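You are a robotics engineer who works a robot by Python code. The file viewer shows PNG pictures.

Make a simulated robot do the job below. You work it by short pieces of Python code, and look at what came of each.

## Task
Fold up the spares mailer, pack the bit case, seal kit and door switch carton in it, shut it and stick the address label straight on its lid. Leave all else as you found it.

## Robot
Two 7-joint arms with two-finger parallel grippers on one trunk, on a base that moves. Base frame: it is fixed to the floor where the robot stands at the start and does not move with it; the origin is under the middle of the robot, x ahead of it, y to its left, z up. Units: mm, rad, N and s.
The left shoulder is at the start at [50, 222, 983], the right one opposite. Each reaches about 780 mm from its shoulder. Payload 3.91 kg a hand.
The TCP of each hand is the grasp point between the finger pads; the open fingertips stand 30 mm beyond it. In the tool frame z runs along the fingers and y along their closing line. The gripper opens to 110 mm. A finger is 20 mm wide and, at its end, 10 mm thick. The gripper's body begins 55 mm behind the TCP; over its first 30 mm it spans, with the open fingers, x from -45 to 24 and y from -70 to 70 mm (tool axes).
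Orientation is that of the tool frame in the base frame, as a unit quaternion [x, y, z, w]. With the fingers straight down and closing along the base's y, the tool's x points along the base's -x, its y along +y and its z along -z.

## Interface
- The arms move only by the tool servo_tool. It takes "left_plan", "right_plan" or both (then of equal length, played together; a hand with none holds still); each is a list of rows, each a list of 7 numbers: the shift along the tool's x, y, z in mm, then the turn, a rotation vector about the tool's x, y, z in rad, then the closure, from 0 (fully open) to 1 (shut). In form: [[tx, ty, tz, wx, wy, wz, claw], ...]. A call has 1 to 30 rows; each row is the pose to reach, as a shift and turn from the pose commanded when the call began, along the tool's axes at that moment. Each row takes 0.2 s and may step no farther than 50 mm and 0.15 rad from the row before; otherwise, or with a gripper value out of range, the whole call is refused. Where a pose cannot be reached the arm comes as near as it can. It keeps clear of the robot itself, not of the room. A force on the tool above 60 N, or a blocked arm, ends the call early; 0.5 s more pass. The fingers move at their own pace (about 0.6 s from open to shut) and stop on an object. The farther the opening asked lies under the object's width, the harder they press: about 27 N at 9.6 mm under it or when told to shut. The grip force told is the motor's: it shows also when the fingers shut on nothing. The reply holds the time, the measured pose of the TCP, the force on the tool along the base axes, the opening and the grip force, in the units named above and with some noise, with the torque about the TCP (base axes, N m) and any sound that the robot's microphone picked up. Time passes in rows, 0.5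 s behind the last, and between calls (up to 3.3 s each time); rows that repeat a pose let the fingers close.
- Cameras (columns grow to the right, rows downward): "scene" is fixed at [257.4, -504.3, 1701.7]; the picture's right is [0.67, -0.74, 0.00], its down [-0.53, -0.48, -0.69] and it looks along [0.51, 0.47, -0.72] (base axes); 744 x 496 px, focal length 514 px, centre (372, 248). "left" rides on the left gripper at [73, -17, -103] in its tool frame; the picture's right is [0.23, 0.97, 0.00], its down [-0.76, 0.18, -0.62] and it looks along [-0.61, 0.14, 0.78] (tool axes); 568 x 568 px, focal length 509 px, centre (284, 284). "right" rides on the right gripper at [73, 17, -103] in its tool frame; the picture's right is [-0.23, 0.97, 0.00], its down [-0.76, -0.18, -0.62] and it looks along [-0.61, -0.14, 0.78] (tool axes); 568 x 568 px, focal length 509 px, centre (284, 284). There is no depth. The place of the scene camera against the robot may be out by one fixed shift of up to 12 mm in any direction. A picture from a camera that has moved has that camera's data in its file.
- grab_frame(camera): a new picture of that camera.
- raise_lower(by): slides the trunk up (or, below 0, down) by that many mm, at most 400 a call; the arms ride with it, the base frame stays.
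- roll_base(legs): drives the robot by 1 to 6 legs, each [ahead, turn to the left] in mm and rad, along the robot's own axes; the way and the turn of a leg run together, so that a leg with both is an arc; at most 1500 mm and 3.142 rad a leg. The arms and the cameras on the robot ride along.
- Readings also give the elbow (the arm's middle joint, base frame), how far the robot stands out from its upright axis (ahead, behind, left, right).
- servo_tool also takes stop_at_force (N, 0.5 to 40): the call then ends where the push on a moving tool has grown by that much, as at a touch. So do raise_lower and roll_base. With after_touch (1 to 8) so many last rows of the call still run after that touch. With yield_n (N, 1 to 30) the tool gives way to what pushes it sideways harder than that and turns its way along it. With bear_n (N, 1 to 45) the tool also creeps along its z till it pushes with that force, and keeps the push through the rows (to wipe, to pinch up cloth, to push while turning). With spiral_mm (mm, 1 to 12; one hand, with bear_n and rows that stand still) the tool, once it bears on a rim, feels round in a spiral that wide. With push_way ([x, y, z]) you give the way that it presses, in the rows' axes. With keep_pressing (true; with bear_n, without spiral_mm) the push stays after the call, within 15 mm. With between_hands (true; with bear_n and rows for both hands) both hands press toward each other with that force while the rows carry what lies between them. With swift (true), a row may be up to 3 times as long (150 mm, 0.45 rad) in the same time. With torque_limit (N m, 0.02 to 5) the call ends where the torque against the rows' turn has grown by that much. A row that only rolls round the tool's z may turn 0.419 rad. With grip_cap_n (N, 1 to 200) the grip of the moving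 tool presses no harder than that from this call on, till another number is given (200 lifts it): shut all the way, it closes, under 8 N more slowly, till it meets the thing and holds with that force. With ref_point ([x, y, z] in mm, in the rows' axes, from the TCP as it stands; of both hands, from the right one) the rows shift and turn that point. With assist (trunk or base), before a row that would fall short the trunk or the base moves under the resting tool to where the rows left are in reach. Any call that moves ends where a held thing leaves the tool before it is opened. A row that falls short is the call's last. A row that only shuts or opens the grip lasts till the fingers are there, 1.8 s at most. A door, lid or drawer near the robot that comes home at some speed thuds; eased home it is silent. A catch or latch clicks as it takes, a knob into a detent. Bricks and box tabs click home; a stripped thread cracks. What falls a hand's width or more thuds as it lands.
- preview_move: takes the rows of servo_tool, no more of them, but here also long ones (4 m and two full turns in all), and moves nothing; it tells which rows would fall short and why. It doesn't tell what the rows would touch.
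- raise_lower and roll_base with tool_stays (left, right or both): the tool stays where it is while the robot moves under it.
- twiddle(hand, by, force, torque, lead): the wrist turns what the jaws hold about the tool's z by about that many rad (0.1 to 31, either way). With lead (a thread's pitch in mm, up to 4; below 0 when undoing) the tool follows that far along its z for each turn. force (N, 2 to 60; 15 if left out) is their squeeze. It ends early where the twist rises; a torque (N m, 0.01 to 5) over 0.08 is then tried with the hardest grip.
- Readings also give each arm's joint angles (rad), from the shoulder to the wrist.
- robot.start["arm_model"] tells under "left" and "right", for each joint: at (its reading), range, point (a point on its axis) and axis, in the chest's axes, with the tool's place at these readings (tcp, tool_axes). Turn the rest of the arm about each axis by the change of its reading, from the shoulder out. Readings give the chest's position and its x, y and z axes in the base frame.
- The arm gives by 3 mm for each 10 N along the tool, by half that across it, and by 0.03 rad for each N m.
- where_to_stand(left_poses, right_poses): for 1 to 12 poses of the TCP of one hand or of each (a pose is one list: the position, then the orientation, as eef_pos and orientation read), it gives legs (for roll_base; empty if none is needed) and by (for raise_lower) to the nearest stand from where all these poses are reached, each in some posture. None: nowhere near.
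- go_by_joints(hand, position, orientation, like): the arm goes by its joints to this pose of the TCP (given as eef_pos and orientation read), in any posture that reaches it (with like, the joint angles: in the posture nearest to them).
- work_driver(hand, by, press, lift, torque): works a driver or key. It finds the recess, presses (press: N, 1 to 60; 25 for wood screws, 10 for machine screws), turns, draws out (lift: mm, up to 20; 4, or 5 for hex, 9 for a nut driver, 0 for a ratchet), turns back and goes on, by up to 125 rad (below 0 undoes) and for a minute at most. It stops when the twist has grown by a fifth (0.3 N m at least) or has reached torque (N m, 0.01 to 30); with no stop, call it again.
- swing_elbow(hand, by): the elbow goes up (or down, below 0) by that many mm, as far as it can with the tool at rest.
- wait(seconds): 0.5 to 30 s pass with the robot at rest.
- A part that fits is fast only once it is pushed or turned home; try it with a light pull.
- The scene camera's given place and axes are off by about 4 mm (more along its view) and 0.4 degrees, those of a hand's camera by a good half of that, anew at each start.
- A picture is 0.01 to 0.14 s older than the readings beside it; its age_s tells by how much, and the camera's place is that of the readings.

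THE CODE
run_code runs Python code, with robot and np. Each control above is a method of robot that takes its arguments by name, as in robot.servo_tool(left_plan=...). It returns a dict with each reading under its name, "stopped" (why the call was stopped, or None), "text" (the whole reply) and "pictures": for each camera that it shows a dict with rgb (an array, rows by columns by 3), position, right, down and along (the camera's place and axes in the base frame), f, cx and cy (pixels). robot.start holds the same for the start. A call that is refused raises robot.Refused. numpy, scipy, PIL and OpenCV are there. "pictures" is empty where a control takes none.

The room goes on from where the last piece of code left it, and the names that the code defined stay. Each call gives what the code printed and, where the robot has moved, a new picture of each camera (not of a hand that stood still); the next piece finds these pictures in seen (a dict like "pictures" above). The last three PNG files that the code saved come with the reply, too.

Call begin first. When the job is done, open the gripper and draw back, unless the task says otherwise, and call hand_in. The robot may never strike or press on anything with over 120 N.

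Request:
begin()

```text
The code runs in /workdir/runs/start0.
t: 0.0
left_eef_pos: [356.2, 237.1, 1064.4]
left_orientation: [-0.002, 1.0, 0.0, 0.0]
left_contact_force: [-0.4, 0.4, 0.5]
left_wrist_torque: [0.0, 0.02, 0.02]
left_width: 110.0
left_finger_force: 0.1
left_joint angles: [-0.29, 2.421, 0.792, 1.735, 2.429, -1.702, 0.696]
left_elbow: [130.1, 406.7, 1201.1]
right_eef_pos: [333.5, -70.6, 1085.7]
right_orientation: [0.002, 1.0, 0.001, 0.0]
right_contact_force: [0.7, -1.0, 0.1]
right_wrist_torque: [-0.03, 0.0, 0.02]
right_width: 110.2
right_finger_force: 0.0
right_joint angles: [2.154, 0.407, -1.283, 1.611, -0.955, 2.011, -1.712]
right_elbow: [281.8, -322.5, 1142.2]
trunk travel left (down, up): [-225.0, 257.0]
robot x, y, heading: [3.7, 3.4, 0.001]
stands out: [404.0, 293.0, 483.0, 389.0]
chest position: [1.8, -0.2, 983.7]
chest axes: [[1.0, 0.0, 0.0], [0.0, 1.0, 0.0], [0.0, 0.0, 1.0]]
at 0 s; pictures: scene, right, left
```

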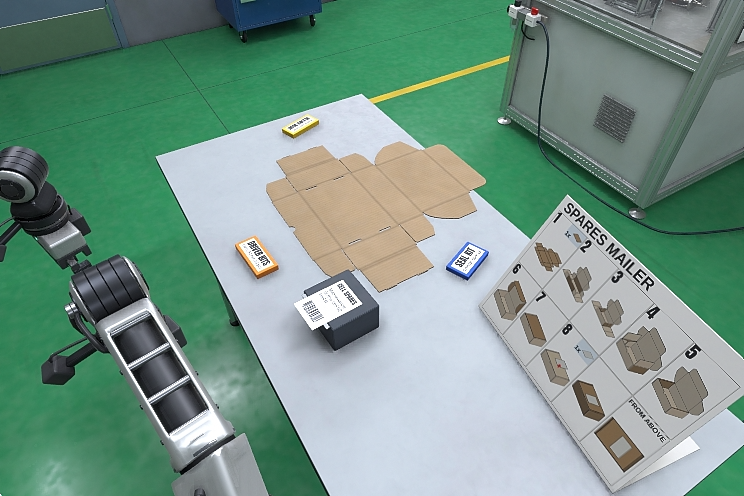

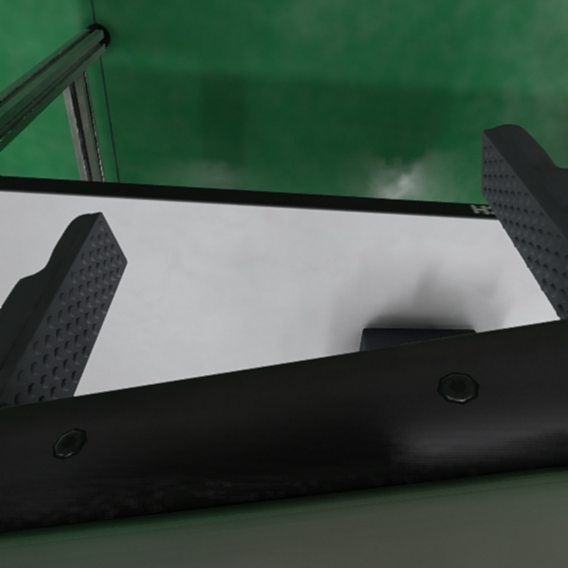

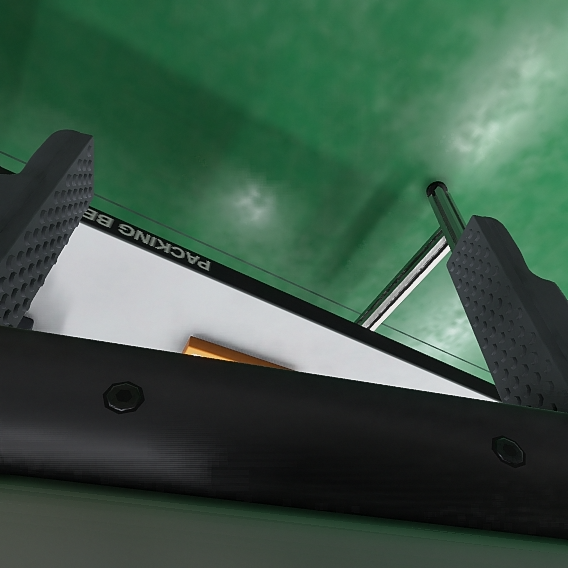

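```python
import numpy as np, cv2
from PIL import Image
print(robot.start.keys())
print(robot.start['text'])
print(robot.start['arm_model'])
p=robot.start['pictures']['scene']
print({k:v for k,v in p.items() if k!='rgb'})
im=p['rgb']
def crop(im,x0,y0,x1,y1,s,name):
    c=cv2.resize(im[y0:y1,x0:x1],None,fx=s,fy=s,interpolation=cv2.INTER_CUBIC)
    Image.fromarray(c).save(name)
crop(im,470,180,744,496,4,'a.png')
crop(im,220,100,510,360,4,'b.png')
```

```text
dict_keys(['stopped', 'text', 't', 'left_eef_pos', 'left_orientation', 'left_contact_force', 'left_wrist_torque', 'left_width', 'left_finger_force', 'left_joint angles', 'left_elbow', 'right_eef_pos', 'right_orientation', 'right_contact_force', 'right_wrist_torque', 'right_width', 'right_finger_force', 'right_joint angles', 'right_elbow', 'trunk travel left (down, up)', 'robot x, y, heading', 'stands out', 'chest position', 'chest axes', 'pictures', 'arm_model'])
t: 0.0
left_eef_pos: [356.2, 237.1, 1064.4]
left_orientation: [-0.002, 1.0, 0.0, 0.0]
left_contact_force: [-0.4, 0.4, 0.5]
left_wrist_torque: [0.0, 0.02, 0.02]
left_width: 110.0
left_finger_force: 0.1
left_joint angles: [-0.29, 2.421, 0.792, 1.735, 2.429, -1.702, 0.696]
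left_elbow: [130.1, 406.7, 1201.1]
right_eef_pos: [333.5, -70.6, 1085.7]
right_orientation: [0.002, 1.0, 0.001, 0.0]
right_contact_force: [0.7, -1.0, 0.1]
right_wrist_torque: [-0.03, 0.0, 0.02]
right_width: 110.2
right_finger_force: 0.0
right_joint angles: [2.154, 0.407, -1.283, 1.611, -0.955, 2.011, -1.712]
right_elbow: [281.8, -322.5, 1142.2]
trunk travel left (down, up): [-225.0, 257.0]
robot x, y, heading: [3.7, 3.4, 0.001]
stands out: [404.0, 293.0, 483.0, 389.0]
chest position: [1.8, -0.2, 983.7]
chest axes: [[1.0, 0.0, 0.0], [0.0, 1.0, 0.0], [0.0, 0.0, 1.0]]
{'left': {'at': [-0.28903, 2.4206, 0.79273, 1.73433, 2.43002, -1.70082, 0.69656], 'range': [[-1.15192, 2.96706], [-0.40143, 2.56563], [-2.56563, 2.56563], [0.03491, 2.51327], [-2.86234, 2.86234], [-2.00713, 2.00713], [-3.00197, 3.00197]], 'point': [[50.0, 157.8, 0.0], [50.0, 222.2, 0.0], [69.1, 281.2, 64.3], [129.9, 408.0, 219.3], [206.9, 360.7, 246.3], [355.9, 236.3, 271.8], [356.0, 236.3, 216.8]], 'axis': [[0.0, -1.0, 0.0], [0.9585, 0.0, -0.2851], [-0.2142, -0.6601, -0.72], [0.5506, 0.5272, -0.6472], [-0.7612, 0.6354, -0.13], [-0.6407, -0.7678, -0.0004], [-0.0005, -0.0001, 1.0]], 'slides': [False, False, False, False, False, False, False], 'tcp': [356.0, 236.3, 81.8], 'tool_axes': [[-1.0, -0.0011, -0.0005], [-0.0011, 1.0, 0.0001], [0.0005, 0.0001, -1.0]]}, 'right': {'at': [2.15321, 0.40649, -1.28229, 1.61129, -0.95417, 2.00992, -1.71252], 'range': [[-1.15192, 2.96706], [-0.40143, 2.56563], [-2.56563, 2.56563], [0.03491, 2.51327], [-2.86234, 2.86234], [-2.00713, 2.00713], [-3.00197, 3.00197]], 'point': [[50.0, -157.8, 0.0], [50.0, -222.2, 0.0], [118.5, -257.5, 45.1], [281.5, -322.3, 159.3], [308.8, -246.9, 208.9], [334.1, -71.5, 292.2], [334.1, -71.5, 237.2]], 'axis': [[0.0, -1.0, 0.0], [0.55, 0.0, -0.8352],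 [0.7671, -0.3954, 0.5052], [-0.6212, -0.2613, 0.7388], [0.129, 0.8958, 0.4253], [-0.9898, 0.1422, 0.0007], [-0.0007, 0.0003, -1.0]], 'slides': [False, False, False, False, False, False, False], 'tcp': [334.0, -71.5, 102.2], 'tool_axes': [[-1.0, 0.0009, 0.0007], [0.0009, 1.0, 0.0003], [-0.0007, 0.0003, -1.0]]}}
{'position': array([ 257.4, -504.3, 1701.7]), 'right': array([ 0.6726, -0.74  ,  0.    ]), 'down': array([-0.5328, -0.4843, -0.694 ]), 'along': array([ 0.5135,  0.4668, -0.72  ]), 'f': 514.2, 'cx': 372.0, 'cy': 248.0, 'age_s': 0.051}
at 0 s; pictures: a.png, b.png
```

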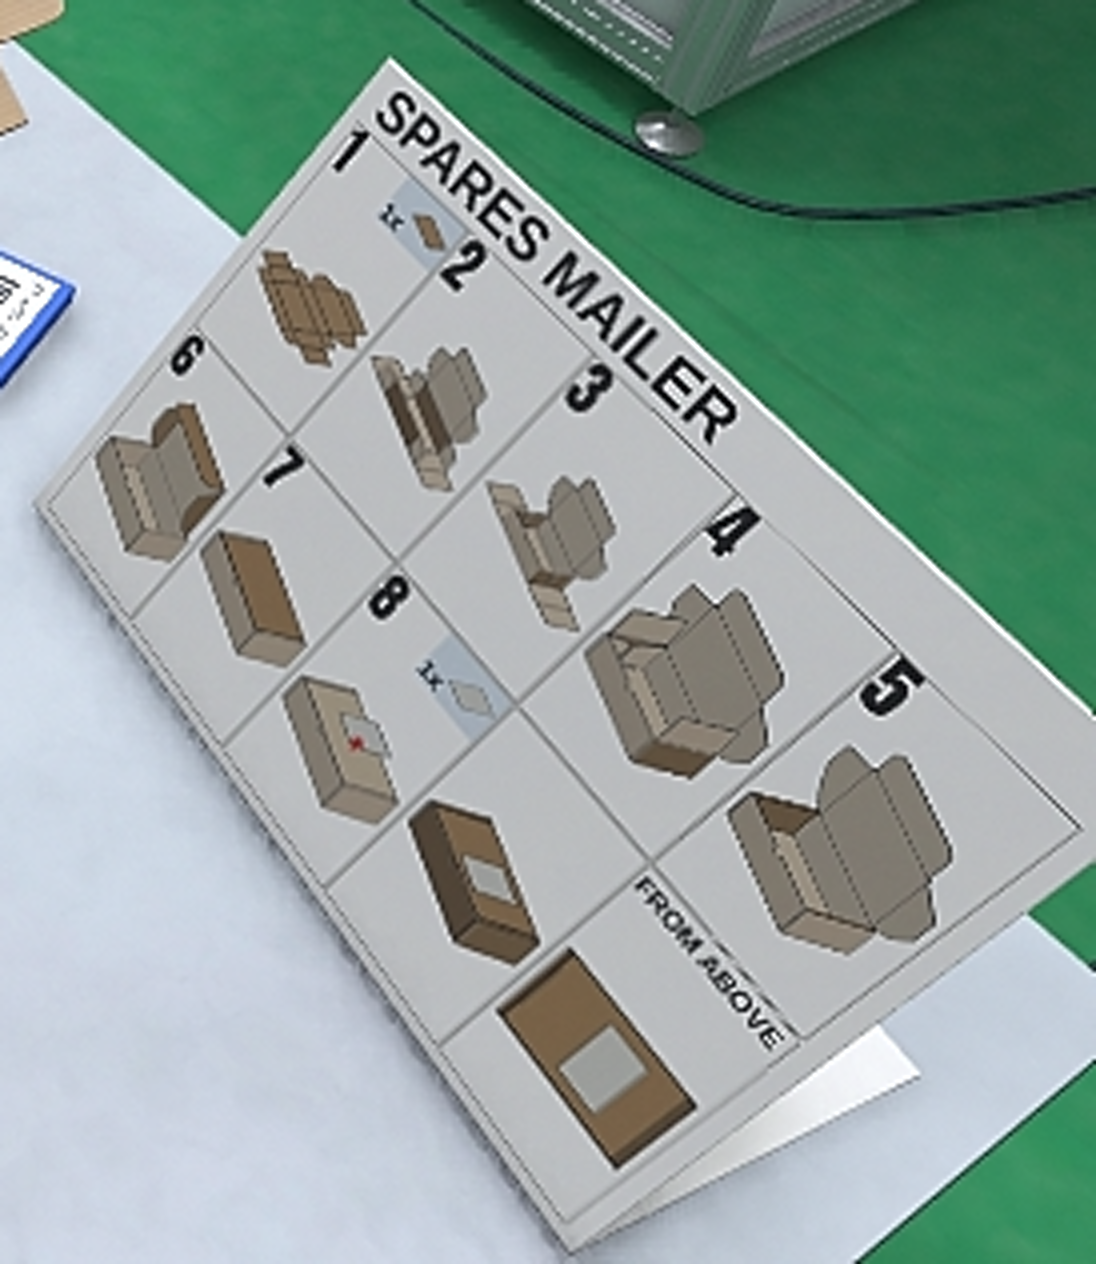

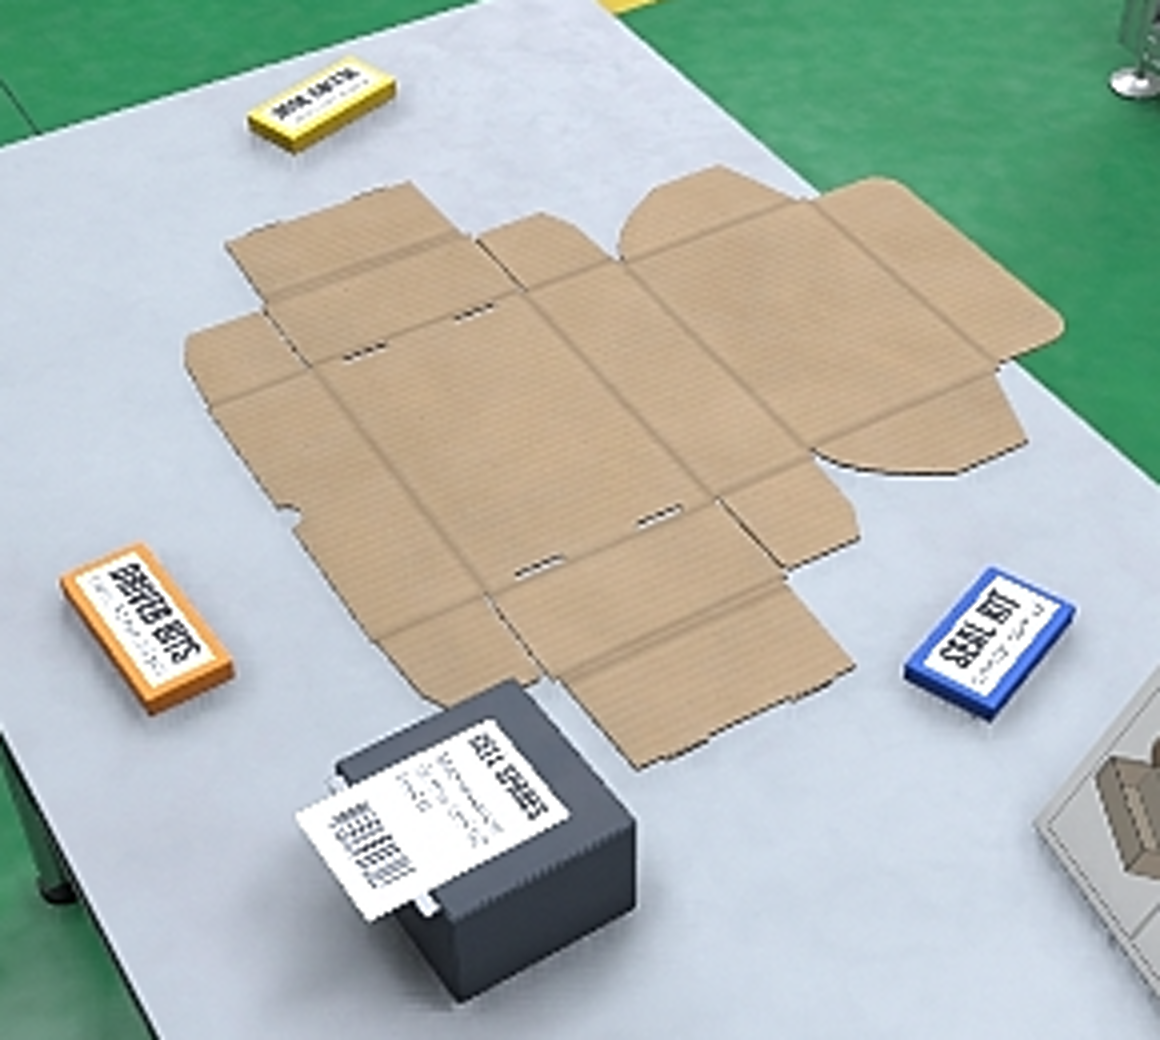

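```python
from scipy.spatial.transform import Rotation as Rot, Slerp
np.set_printoptions(precision=1,suppress=True,linewidth=160)
def ray(p,u,v):
    d=np.array(p['along'])+np.array(p['right'])*(u-p['cx'])/p['f']+np.array(p['down'])*(v-p['cy'])/p['f']
    return np.array(p['position'],float),d/np.linalg.norm(d)
def bp(p,u,v,z):
    o,d=ray(p,u,v); return o+d*(z-o[2])/d[2]
def proj(p,X):
    X=np.asarray(X,float)-p['position']
    a=X@p['along']
    return np.stack([p['cx']+p['f']*(X@p['right'])/a,p['cy']+p['f']*(X@p['down'])/a],-1)
def tri(obs):
    A=np.zeros((3,3));b=np.zeros(3)
    rs=[ray(*o) for o in obs]
    for o,d in rs:
        M=np.eye(3)-np.outer(d,d);A+=M;b+=M@o
    X=np.linalg.solve(A,b)
    return X,[round(float(np.linalg.norm(np.cross(X-o,d))),1) for o,d in rs]
P0=robot.start['pictures']
print(tri([(P0['scene'],235,245),(P0['left'],298,371)]))
print(tri([(P0['scene'],256.5,274),(P0['left'],190,336)]))
print(tri([(P0['scene'],258,278.5),(P0['left'],190,336)]))
for z in (700,750,800,850):
    print(z,bp(P0['scene'],156,156,z),bp(P0['scene'],330,495,z),bp(P0['left'],90,222,z),bp(P0['left'],490,399,z),bp(P0['right'],5,190,z),bp(P0['right'],490,218,z))
```

```text
(array([678.6, 328.8, 805.4]), [1.4, 1.4])
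(array([651.2, 212.2, 809.2]), [2.9, 2.9])
(array([652.9, 209.9, 801.3]), [2.1, 2.1])
700 [806.  948.8 700. ] [ 450.1 -224.1  700. ] [612.4  84.  700. ] [786.  642.2 700. ] [ 445.4 -402.2  700. ] [598.5 101.9 700. ]
750 [778.6 876.2 750. ] [ 440.5 -238.1  750. ] [577.3  98.5 750. ] [732.4 597.2 750. ] [ 426.4 -366.5  750. ] [563.8  85.9 750. ]
800 [751.2 803.7 800. ] [ 430.9 -252.1  800. ] [542.2 113.1 800. ] [678.8 552.1 800. ] [ 407.4 -330.8  800. ] [529.1  69.9 800. ]
850 [723.8 731.2 850. ] [ 421.2 -266.1  850. ] [507.1 127.6 850. ] [625.1 507.  850. ] [ 388.3 -295.1  850. ] [494.3  53.9 850. ]
at 0 s; pictures: none, as the robot has not moved
```

```python
def ortho(p,z,x0,x1,y0,y1,s=1.0,name=None,grid=50):
    # up = +x, left = +y
    xs=np.arange(x1,x0,-1/s); ys=np.arange(y1,y0,-1/s)
    X,Y=np.meshgrid(xs,ys,indexing='ij')
    uv=proj(p,np.stack([X,Y,np.full_like(X,z)],-1)).astype(np.float32)
    o=cv2.remap(p['rgb'],uv[...,0],uv[...,1],cv2.INTER_CUBIC)
    if grid:
        ov=o.copy()
        for x in range(int(np.ceil(x0/grid))*grid,int(x1),grid):
            r=int(round((x1-x)*s)); cv2.line(ov,(0,r),(o.shape[1],r),(255,0,0),1); cv2.putText(o,str(x),(2,r-2),0,0.4,(255,0,0),1)
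            cv2.putText(ov,str(x),(2,r-2),0,0.4,(255,0,0),1)
        for y in range(int(np.ceil(y0/grid))*grid,int(y1),grid):
            c=int(round((y1-y)*s)); cv2.line(ov,(c,0),(c,o.shape[0]),(255,0,0),1); cv2.putText(o,str(y),(c+2,12),0,0.4,(255,0,0),1)
            cv2.putText(ov,str(y),(c+2,12),0,0.4,(255,0,0),1)
        o=cv2.addWeighted(o,0.7,ov,0.3,0)
    if name: Image.fromarray(o).save(name)
    return o
ortho(P0['scene'],785,300,1450,-700,900,0.9,'a.png',100);
```

```text
at 0 s; pictures: a.png
```

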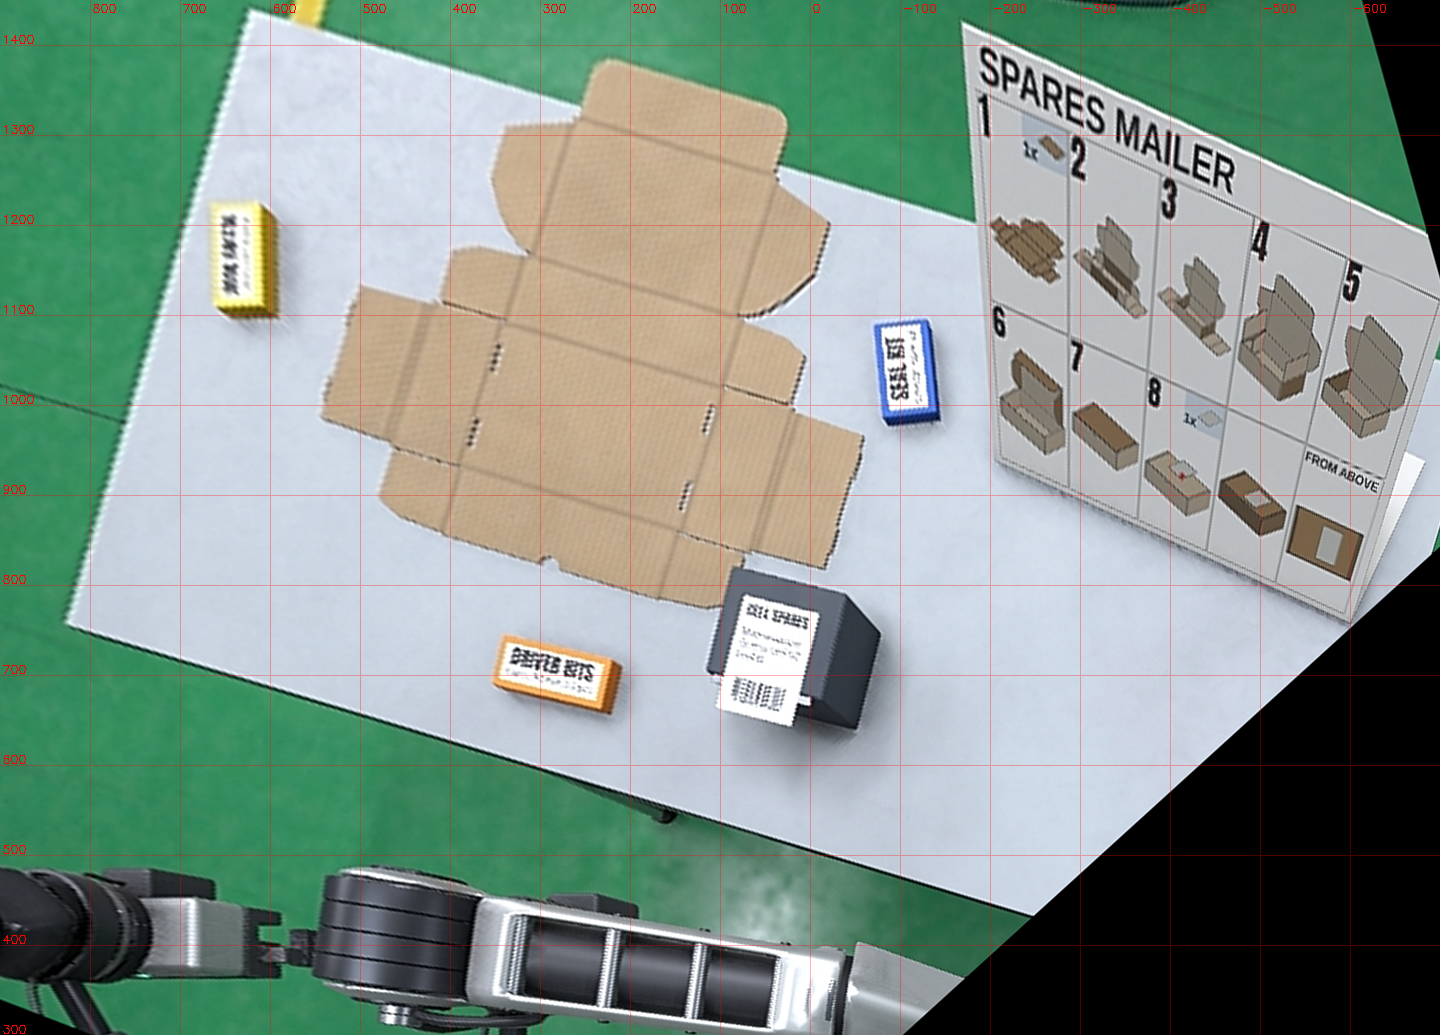

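```python
S={'r':robot.start}
def upd(r):
    S['r']=r; return r
def pose(h):
    r=S['r']; return np.array(r[h+'_eef_pos'],float),Rot.from_quat(r[h+'_orientation'])
GR={'left':0.0,'right':0.0}
CMD={'left':None,'right':None}
def cur(h):
    if CMD[h] is None: return pose(h)
    return CMD[h]
def Rzy(z,y):
    z=np.array(z,float);z/=np.linalg.norm(z);y=np.array(y,float);y-=z*(y@z);y/=np.linalg.norm(y)
    return Rot.from_matrix(np.stack([np.cross(y,z),y,z],1))
def Rzx(z,x):
    z=np.array(z,float);z/=np.linalg.norm(z);x=np.array(x,float);x-=z*(x@z);x/=np.linalg.norm(x)
    return Rot.from_matrix(np.stack([x,np.cross(z,x),z],1))
def brief(r,hs=('left','right')):
    for h in hs:
        R=Rot.from_quat(r[h+'_orientation']).as_matrix()
        print(h,'p',np.array(r[h+'_eef_pos']),'z',np.round(R[:,2],2).tolist(),'y',np.round(R[:,1],2).tolist(),'F',r[h+'_contact_force'],'w',r[h+'_width'],'g',r[h+'_finger_force'])
    if r['stopped']: print('STOPPED',r['stopped'])
    extra=[l for l in r['text'].split('\n') if not any(l.startswith(k) for k in ('t:','left_','right_','trunk travel','robot x','stands out','chest'))]
    if extra: print(extra)
def interp(p0,R0,wps,step=35,astep=0.12):
    out=[]
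    for p1,R1 in wps:
        p1=np.array(p1,float)
        rv=(R0.inv()*R1).as_rotvec()
        n=max(1,int(np.ceil(max(np.linalg.norm(p1-p0)/step,np.linalg.norm(rv)/astep))))
        for i in range(1,n+1):
            out.append((p0+(p1-p0)*i/n,R0*Rot.from_rotvec(rv*i/n)))
        p0,R0=p1,R1
    return out
def rows(p0,R0,path,g):
    gs=g if hasattr(g,'__len__') else [g]*len(path)
    return [list(map(float,R0.inv().apply(p-p0)))+list(map(float,(R0.inv()*R).as_rotvec()))+[float(gg)] for (p,R),gg in zip(path,gs)]
def prev(h,wps):
    p0,R0=cur(h)
    r=robot.preview_move(**{h+'_plan':rows(p0,R0,wps,GR[h])}); print(r['text'])
def gj(h,p,R,like=None):
    kw={} if like is None else {'like':list(like)}
    r=upd(robot.go_by_joints(hand=h,position=list(map(float,p)),orientation=list(map(float,R.as_quat())),**kw)); CMD[h]=None; brief(r,(h,)); return r
def grab(c,name=None,rot=False,s=1):
    p=robot.grab_frame(camera=c)['pictures'][c]
    if name:
        im=p['rgb'][::-1,::-1] if rot else p['rgb']
        if s!=1: im=cv2.resize(np.ascontiguousarray(im),None,fx=s,fy=s,interpolation=cv2.INTER_CUBIC)
        Image.fromarray(im).save(name)
    return p
def play(paths,grips=None,quiet=False,**kw):
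    # paths: {hand:[(p,R),...]}
    n=max(len(v) for v in paths.values())
    paths={h:v+[v[-1]]*(n-len(v)) for h,v in paths.items()}
    grips=grips or {}
    for h in paths:
        g=grips.get(h,GR[h]); g=list(g) if hasattr(g,'__len__') else [g]*n
        grips[h]=g+[g[-1]]*(n-len(g))
    for i in range(0,n,30):
        a={}
        for h,v in paths.items():
            p0,R0=cur(h); a[h+'_plan']=rows(p0,R0,v[i:i+30],grips[h][i:i+30])
        r=upd(robot.servo_tool(**a,**kw))
        bad=bool(r['stopped']) or 'short' in r['text']
        for h,v in paths.items():
            GR[h]=grips[h][i:i+30][-1]
            CMD[h]=None if (bad or any(k in kw for k in('bear_n','yield_n'))) else v[i:i+30][-1]
        if bad: break
    if not quiet or bad: brief(r,tuple(paths))
    return r
def mv(h,p=None,R=None,g=None,step=35,astep=0.12,wps=None,**kw):
    p0,R0=cur(h)
    if wps is None: wps=[(p0 if p is None else p,R0 if R is None else R)]
    return play({h:interp(p0,R0,wps,step,astep)},None if g is None else {h:g},**kw)
RD=Rzy([0,0,-1],[0,1,0])
Rl=Rot.from_euler('y',-0.5)*RD
print(Rl.as_matrix())
prev('left',[(np.array([560,260,1100.]),Rl)])
Rr=Rot.from_euler('z',-0.25)*Rot.from_euler('y',-0.75)*RD
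prev('right',[(np.array([620,-300,1100.]),Rr)])
```

```text
[[-0.9  0.   0.5]
 [ 0.   1.   0. ]
 [-0.5  0.  -0.9]]
every row is in reach
every row is in reach
at 0 s; pictures: scene
```

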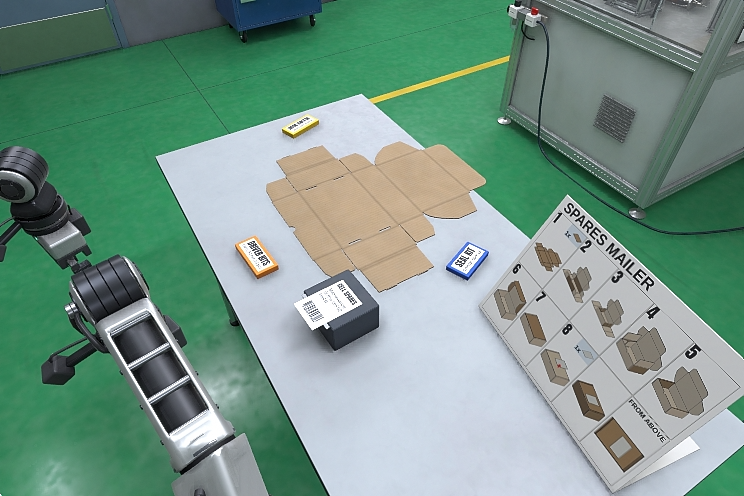

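```python
Rr=Rot.from_euler('z',-0.15)*Rot.from_euler('y',-0.9)*RD
play({'left':interp(*cur('left'),[(np.array([620,260,1130.]),Rot.from_euler('y',-0.45)*RD)]),'right':interp(*cur('right'),[(np.array([620,-330,1060.]),Rr)])})
grab('left','a.png',True,2);grab('right','b.png',True,2);
```

```text
left p [ 530.1  252.7 1107.5] z [0.29, 0.0, -0.96] y [0.0, 1.0, 0.0] F [-0.2, -0.1, 0.2] w 110.0 g 0.1
right p [ 479.2 -199.9 1075.1] z [0.43, -0.05, -0.9] y [0.07, 1.0, -0.02] F [0.2, -0.4, -0.4] w 110.2 g 0.1
['left hand out of reach, approached as far as the arm can: row 6 (row 6: joint 2 at its end (1 is at the shoulder); short by 23.0 mm and 0.035 rad)', "left joints allow a turn about the tool's z of: [3.491, -2.443]", "right joints allow a turn about the tool's z of: [5.236, -0.698]"]
at 2 s; pictures: scene, right, left, a.png, b.png
```

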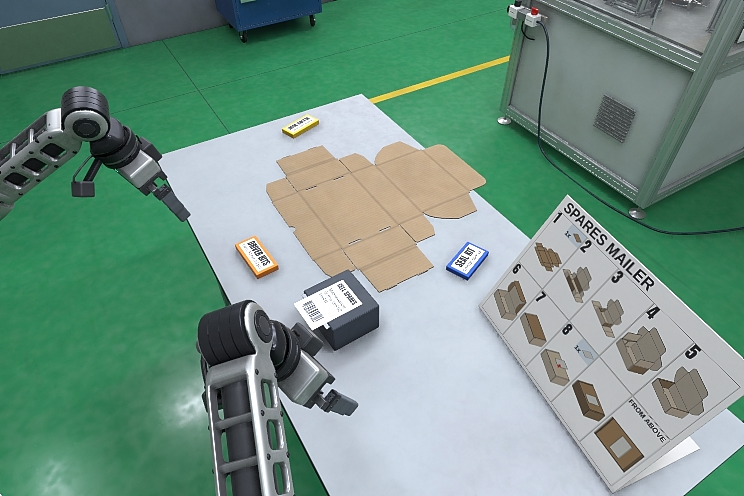

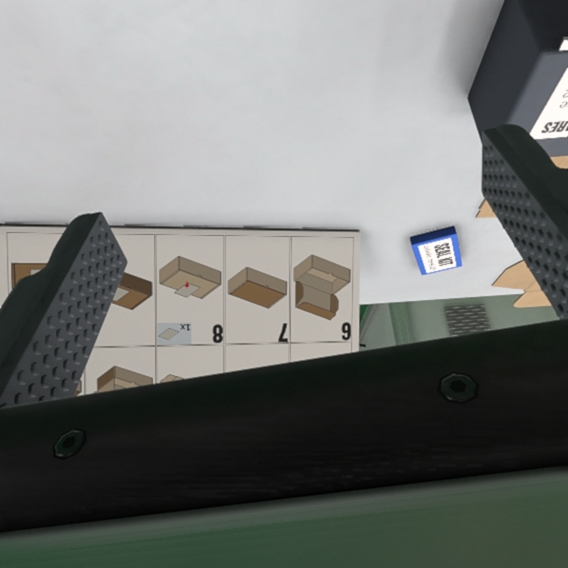

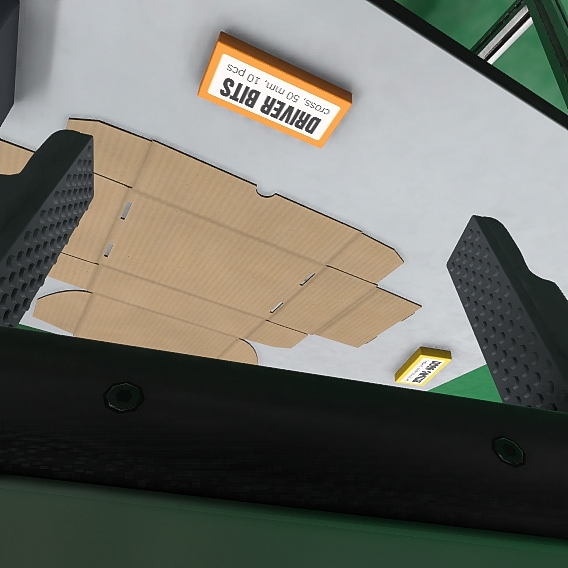

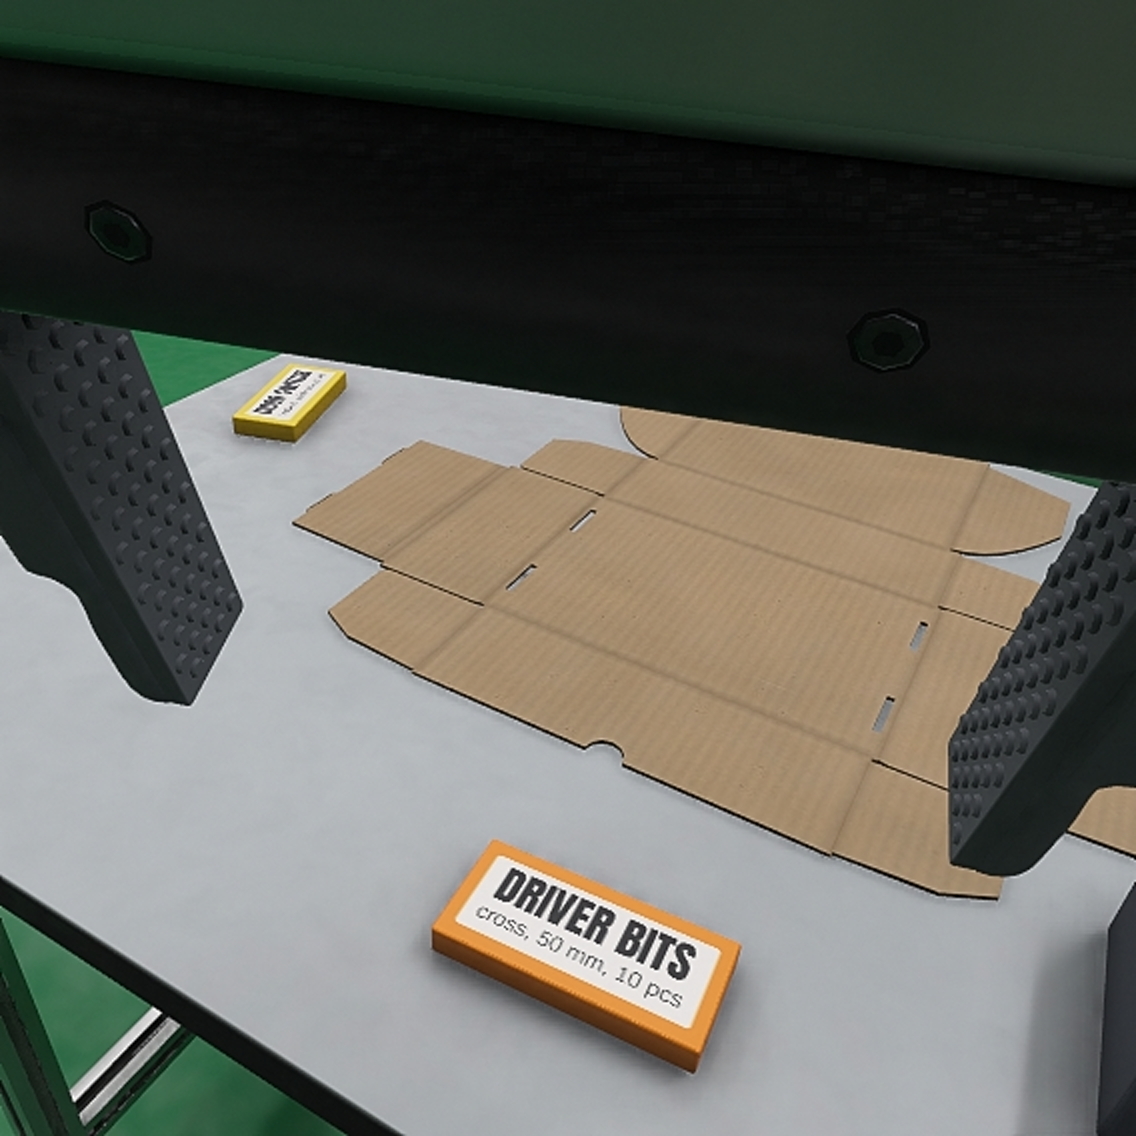

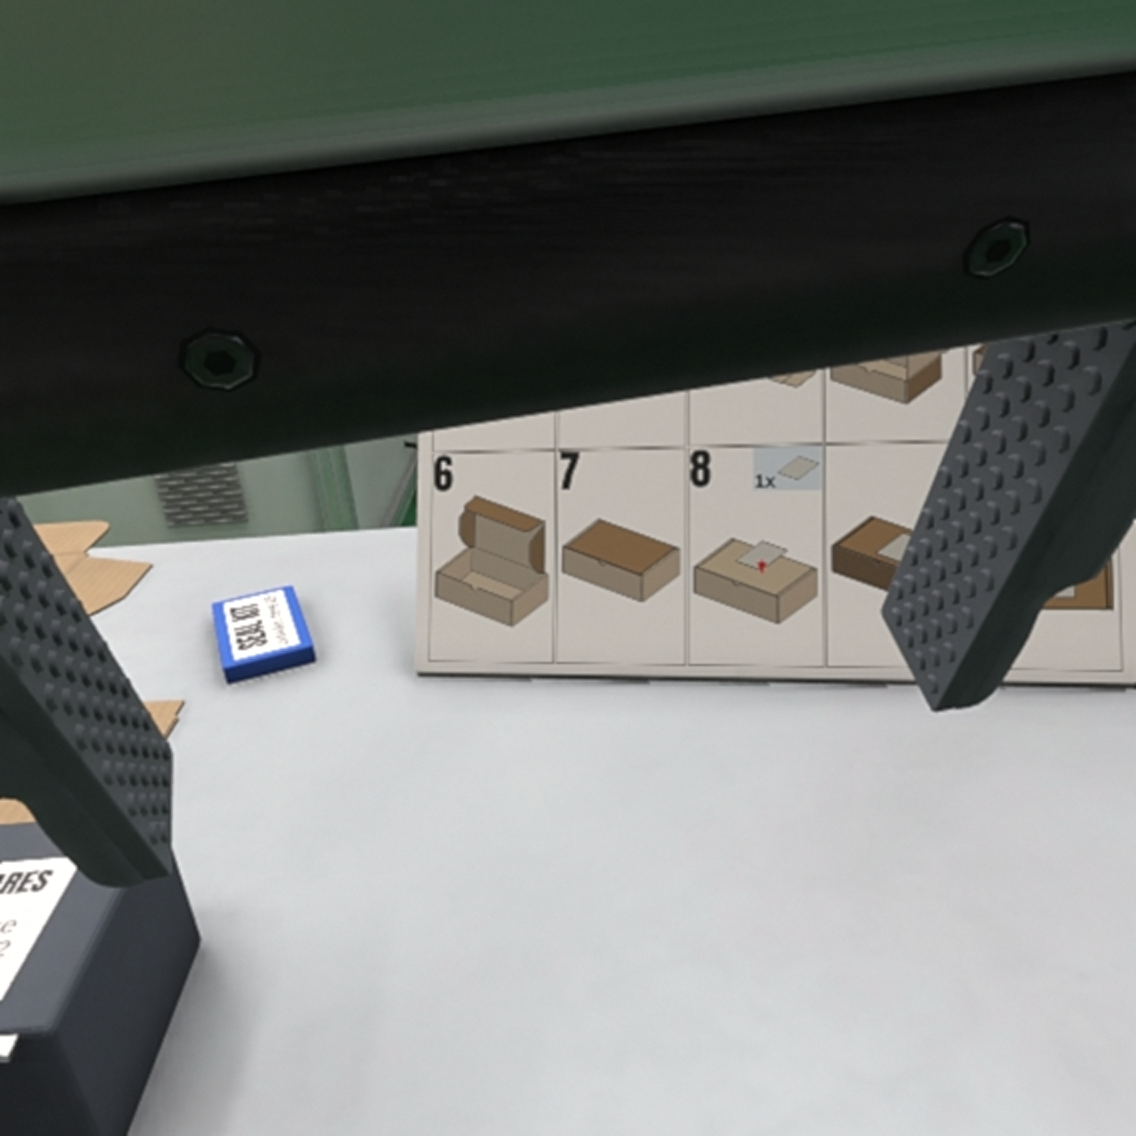

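```python
PL1=seen['left'];PR1=seen['right']
Rr=Rot.from_euler('z',-0.1)*Rot.from_euler('y',-1.0)*RD
mv('right',[700,-360,1080],Rr)
grab('right','b.png',True,2);
```

```text
right p [ 699.5 -360.7 1078.1] z [0.84, -0.08, -0.54] y [0.1, 1.0, -0.0] F [0.1, -0.1, 0.4] w 110.2 g 0.0
["right joints allow a turn about the tool's z of: [5.76, -0.175]"]
at 4 s; pictures: scene, right, b.png
```

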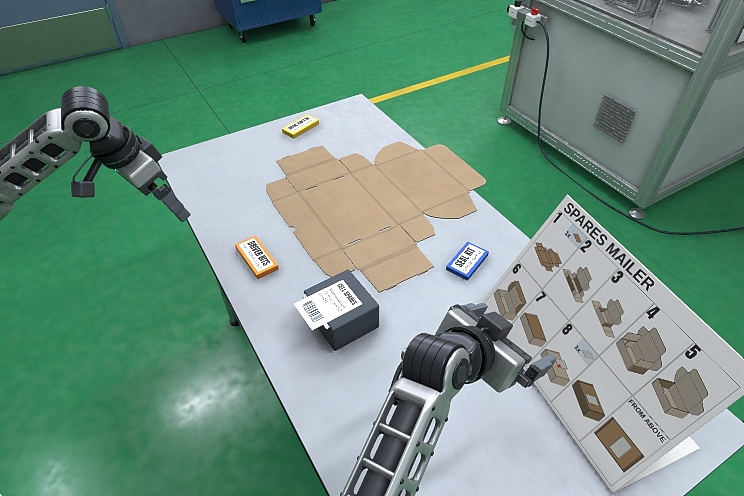

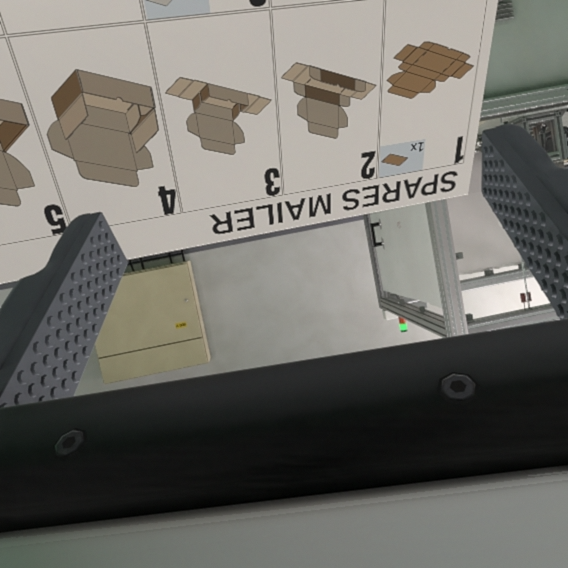

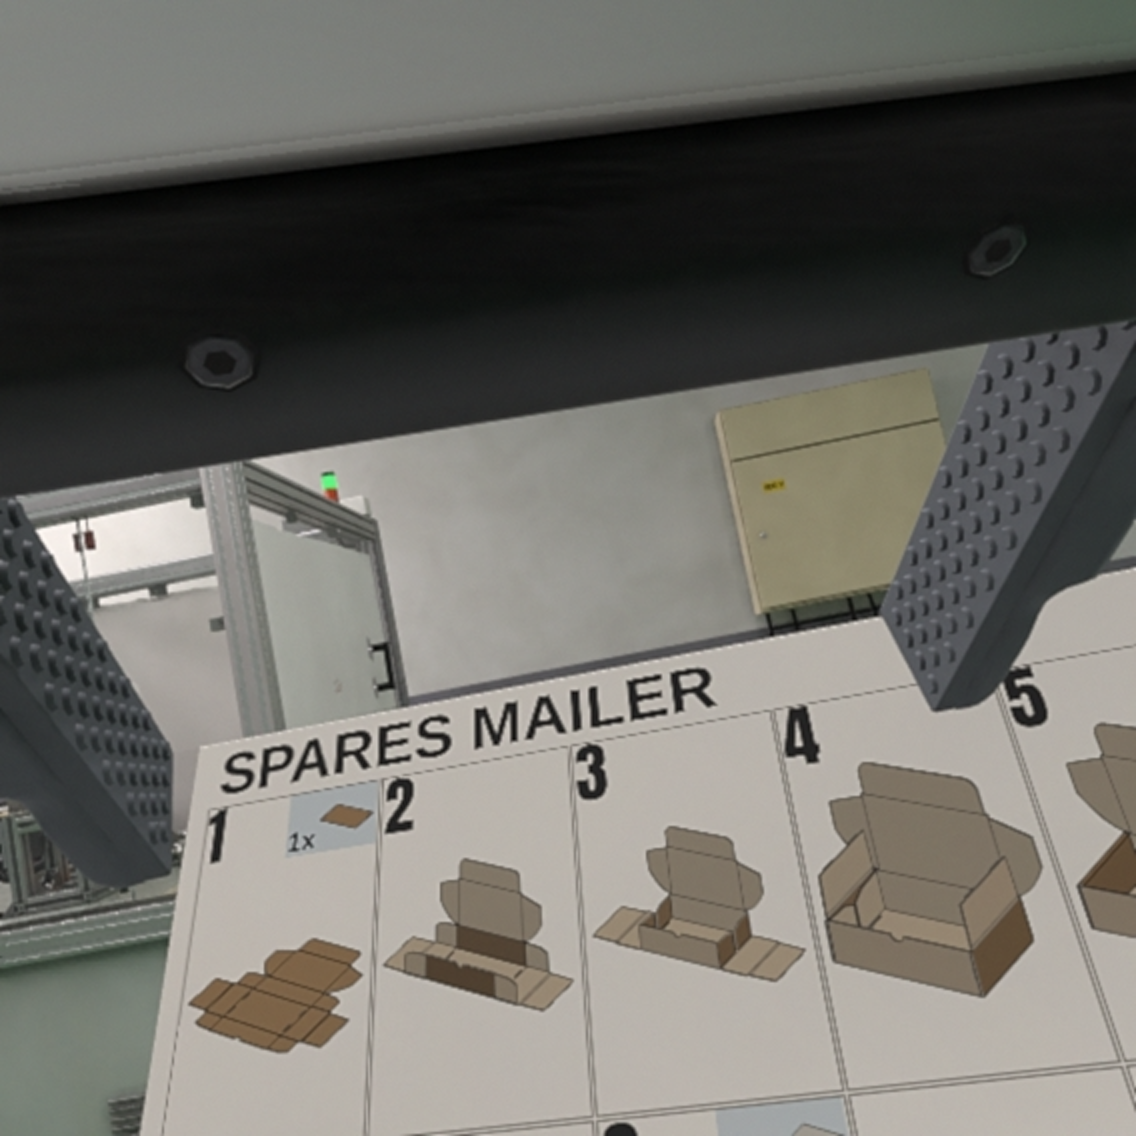

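```python
Rr=Rot.from_euler('z',-0.1)*Rot.from_euler('y',-0.72)*RD
mv('right',[670,-400,1040],Rr)
grab('right','b.png',True,2);
```

```text
right p [ 671.1 -401.1 1037.6] z [0.66, -0.06, -0.75] y [0.1, 1.0, 0.0] F [-0.6, 0.4, 0.8] w 110.2 g 0.1
["right joints allow a turn about the tool's z of: [5.934, 0.0]"]
at 5 s; pictures: scene, right, b.png
```

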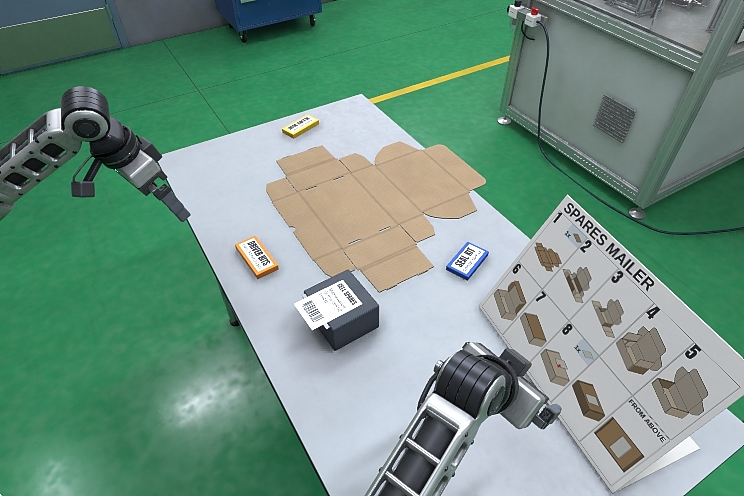

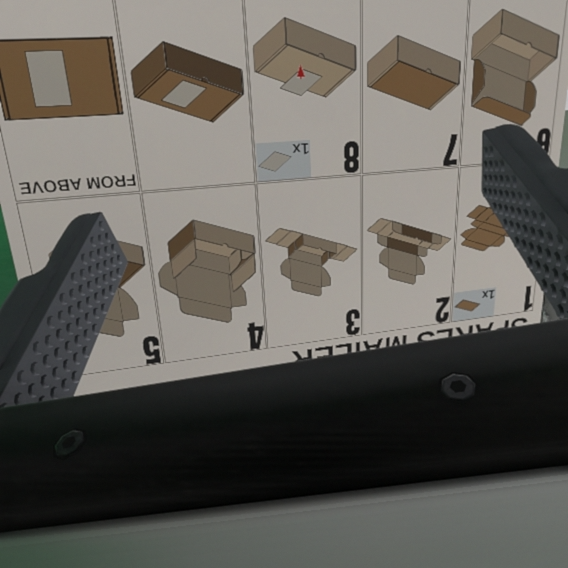

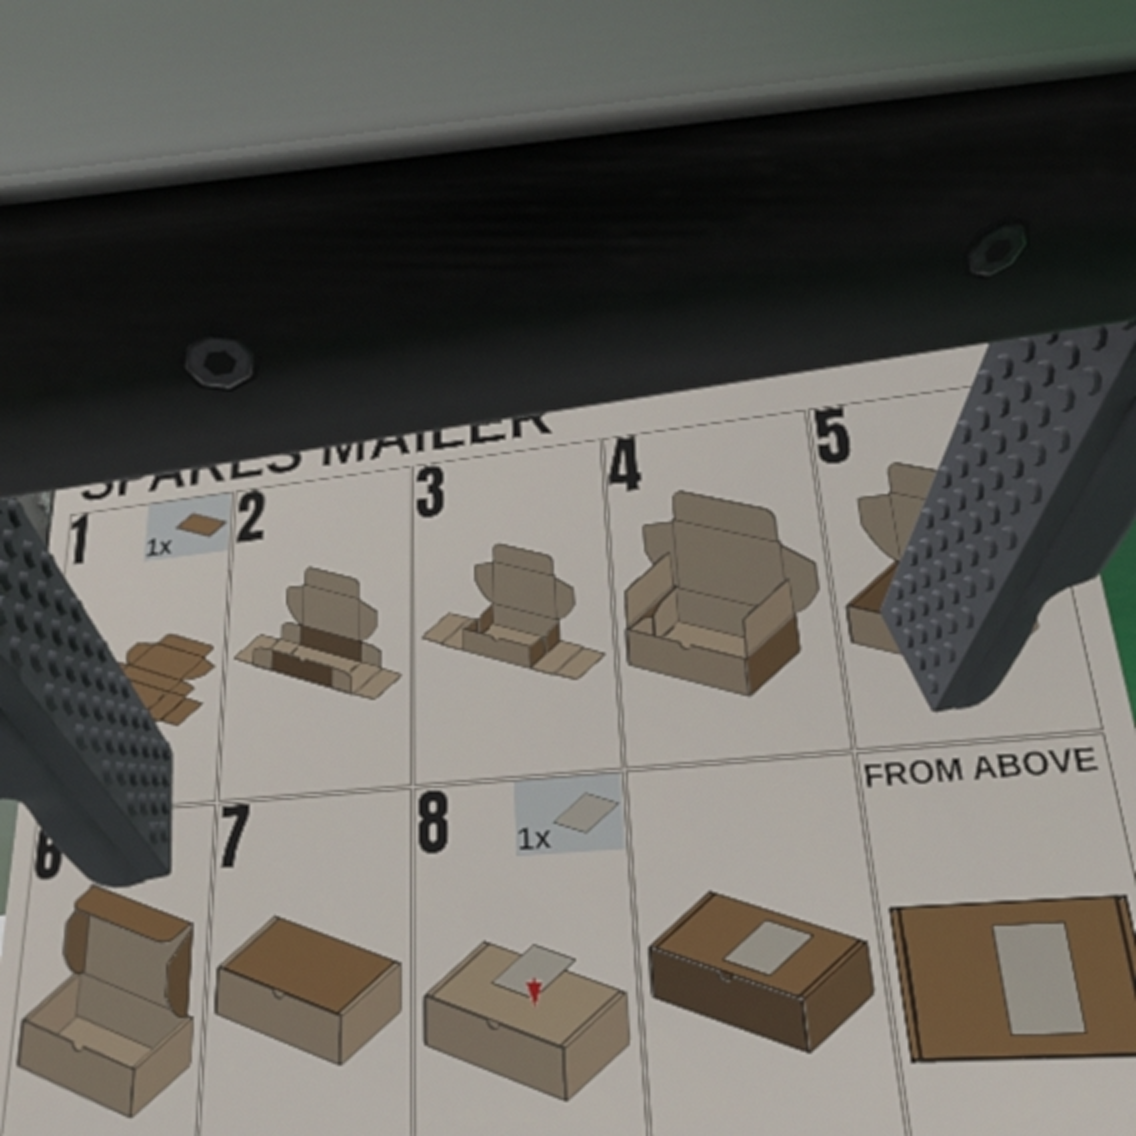

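```python
AM=robot.start['arm_model']
def fk(h,q,full=False):
    m=AM[h]; Rm=np.eye(3); t=np.zeros(3); pts=[];axs=[]
    for i in range(7):
        a=np.array(m['axis'][i]);a/=np.linalg.norm(a);p=np.array(m['point'][i])
        pts.append(Rm@p+t);axs.append(Rm@a)
        Ri=Rot.from_rotvec(a*(q[i]-m['at'][i])).as_matrix()
        t=Rm@(p-Ri@p)+t; Rm=Rm@Ri
    P=Rm@np.array(m['tcp'])+t; R=Rm@np.array(m['tool_axes']).T
    return (P,R,np.array(pts),np.array(axs)) if full else (P,R)
def chest():
    r=S['r']; return np.array(r['chest position']),np.array(r['chest axes']).T
for h in('left','right'):
    P,R=fk(h,S['r'][h+'_joint angles']); c,A=chest(); print(A@P+c,pose(h)[0],S['r'][h+'_joint angles']); print(np.round(A@R-pose(h)[1].as_matrix(),2).tolist())
Rb=Rot.from_euler('z',np.pi*0.999)*RD
r=gj('right',[430,-200,1080],Rot.from_euler('z',np.pi)*RD)
print(r['right_joint angles'],r['stands out'])
grab('right','b.png',True,2);
```

```text
[ 532.6  251.7 1109. ] [ 530.   252.7 1107.5] [-0.925, 2.562, 1.531, 1.068, 1.752, -1.841, 0.504]
[[0.0, -0.0, 0.0], [-0.0, 0.0, 0.0], [-0.0, 0.0, 0.0]]
[ 672.3 -400.7 1038.9] [ 671.1 -401.1 1037.6] [1.974, 0.672, -1.632, 0.752, -1.616, 1.222, -2.96]
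[[0.0, -0.0, 0.0], [-0.0, 0.0, -0.0], [-0.0, -0.0, 0.0]]
right p [ 429.2 -198.5 1080.4] z [0.0, -0.0, -1.0] y [0.0, -1.0, 0.0] F [0.0, -0.5, -0.7] w 110.2 g 0.1
[2.475, 0.586, -1.984, 1.384, -0.881, 1.845, 0.735] [556.0, 293.0, 429.0, 444.0]
at 10 s; pictures: scene, right, b.png
```

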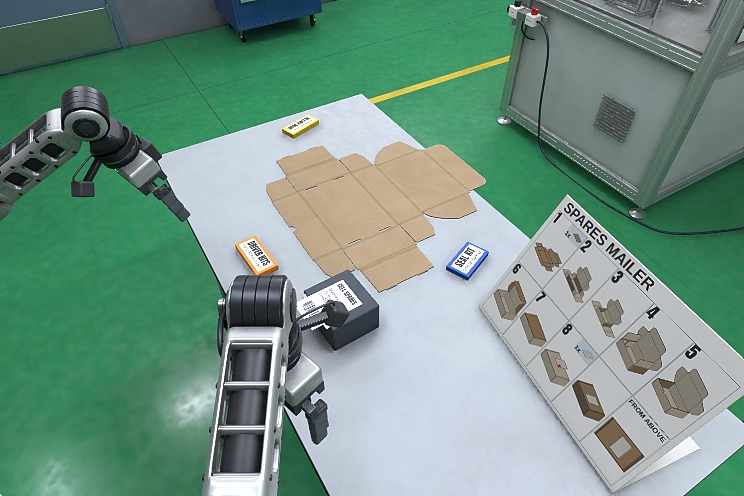

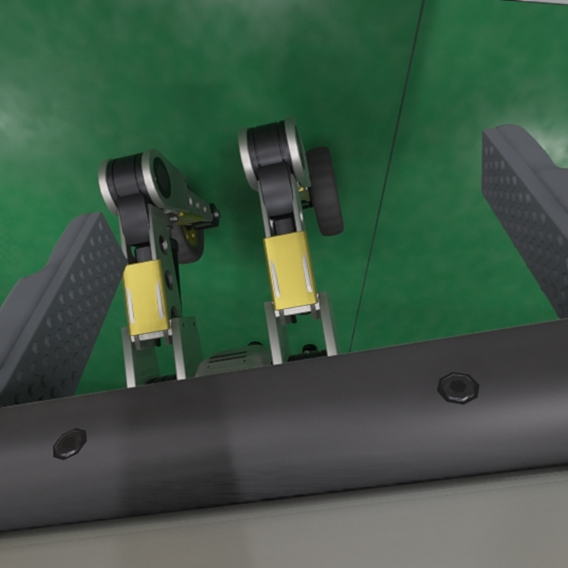

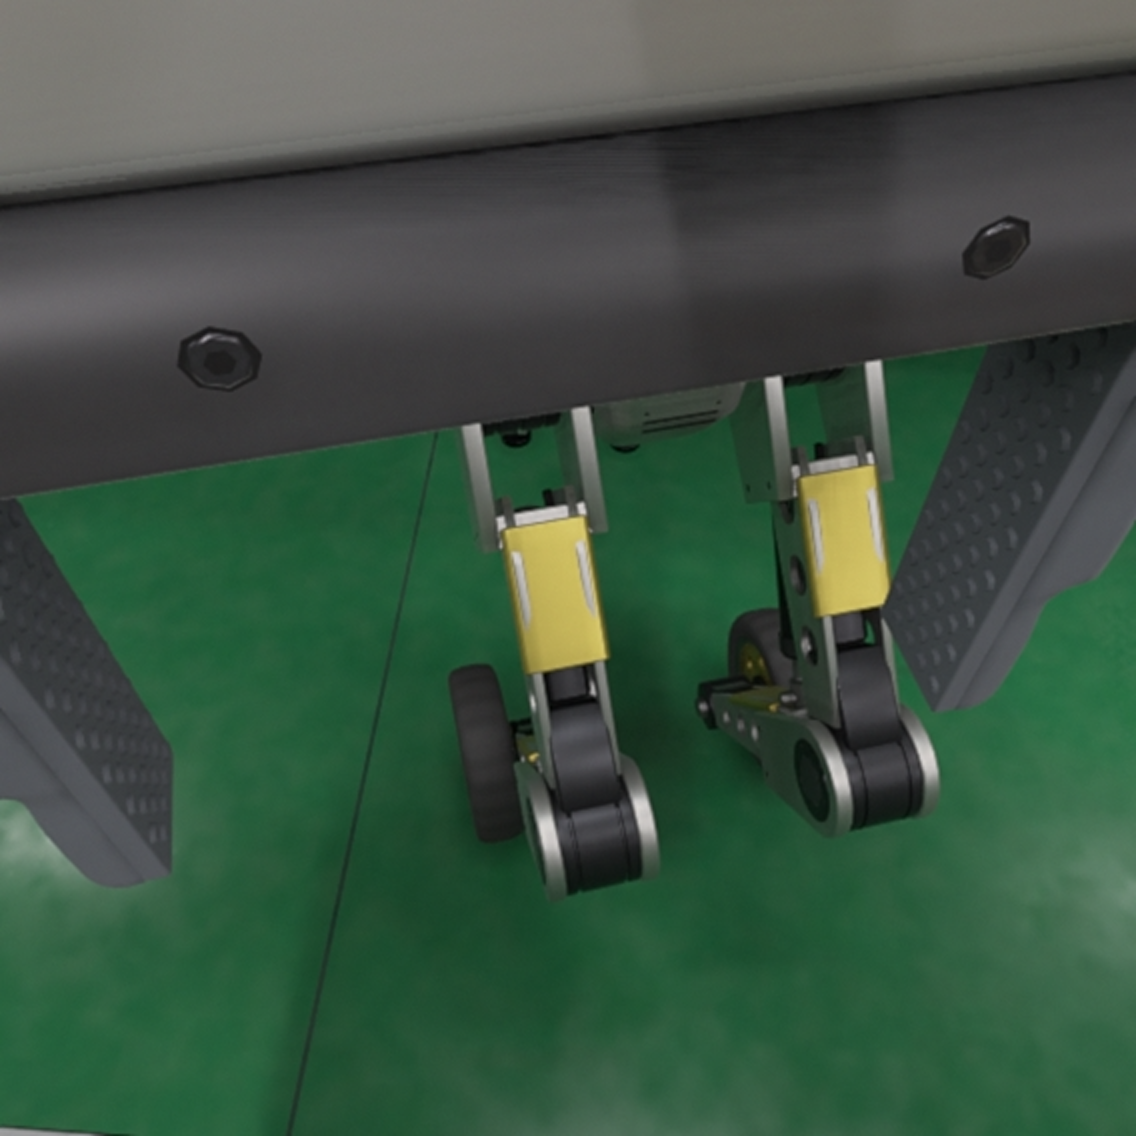

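```python
PRb=seen['right']
r=mv('right',[430,-170,1060],Rot.from_euler('y',0.45)*Rot.from_euler('z',np.pi)*RD)
PRc=grab('right','b.png',True,2);
```

```text
right p [ 430.9 -171.8 1059.8] z [-0.44, 0.0, -0.9] y [0.0, -1.0, -0.01] F [-0.4, 0.1, -0.3] w 110.2 g 0.1
["right joints allow a turn about the tool's z of: [2.443, -3.316]"]
at 11 s; pictures: scene, right, b.png
```

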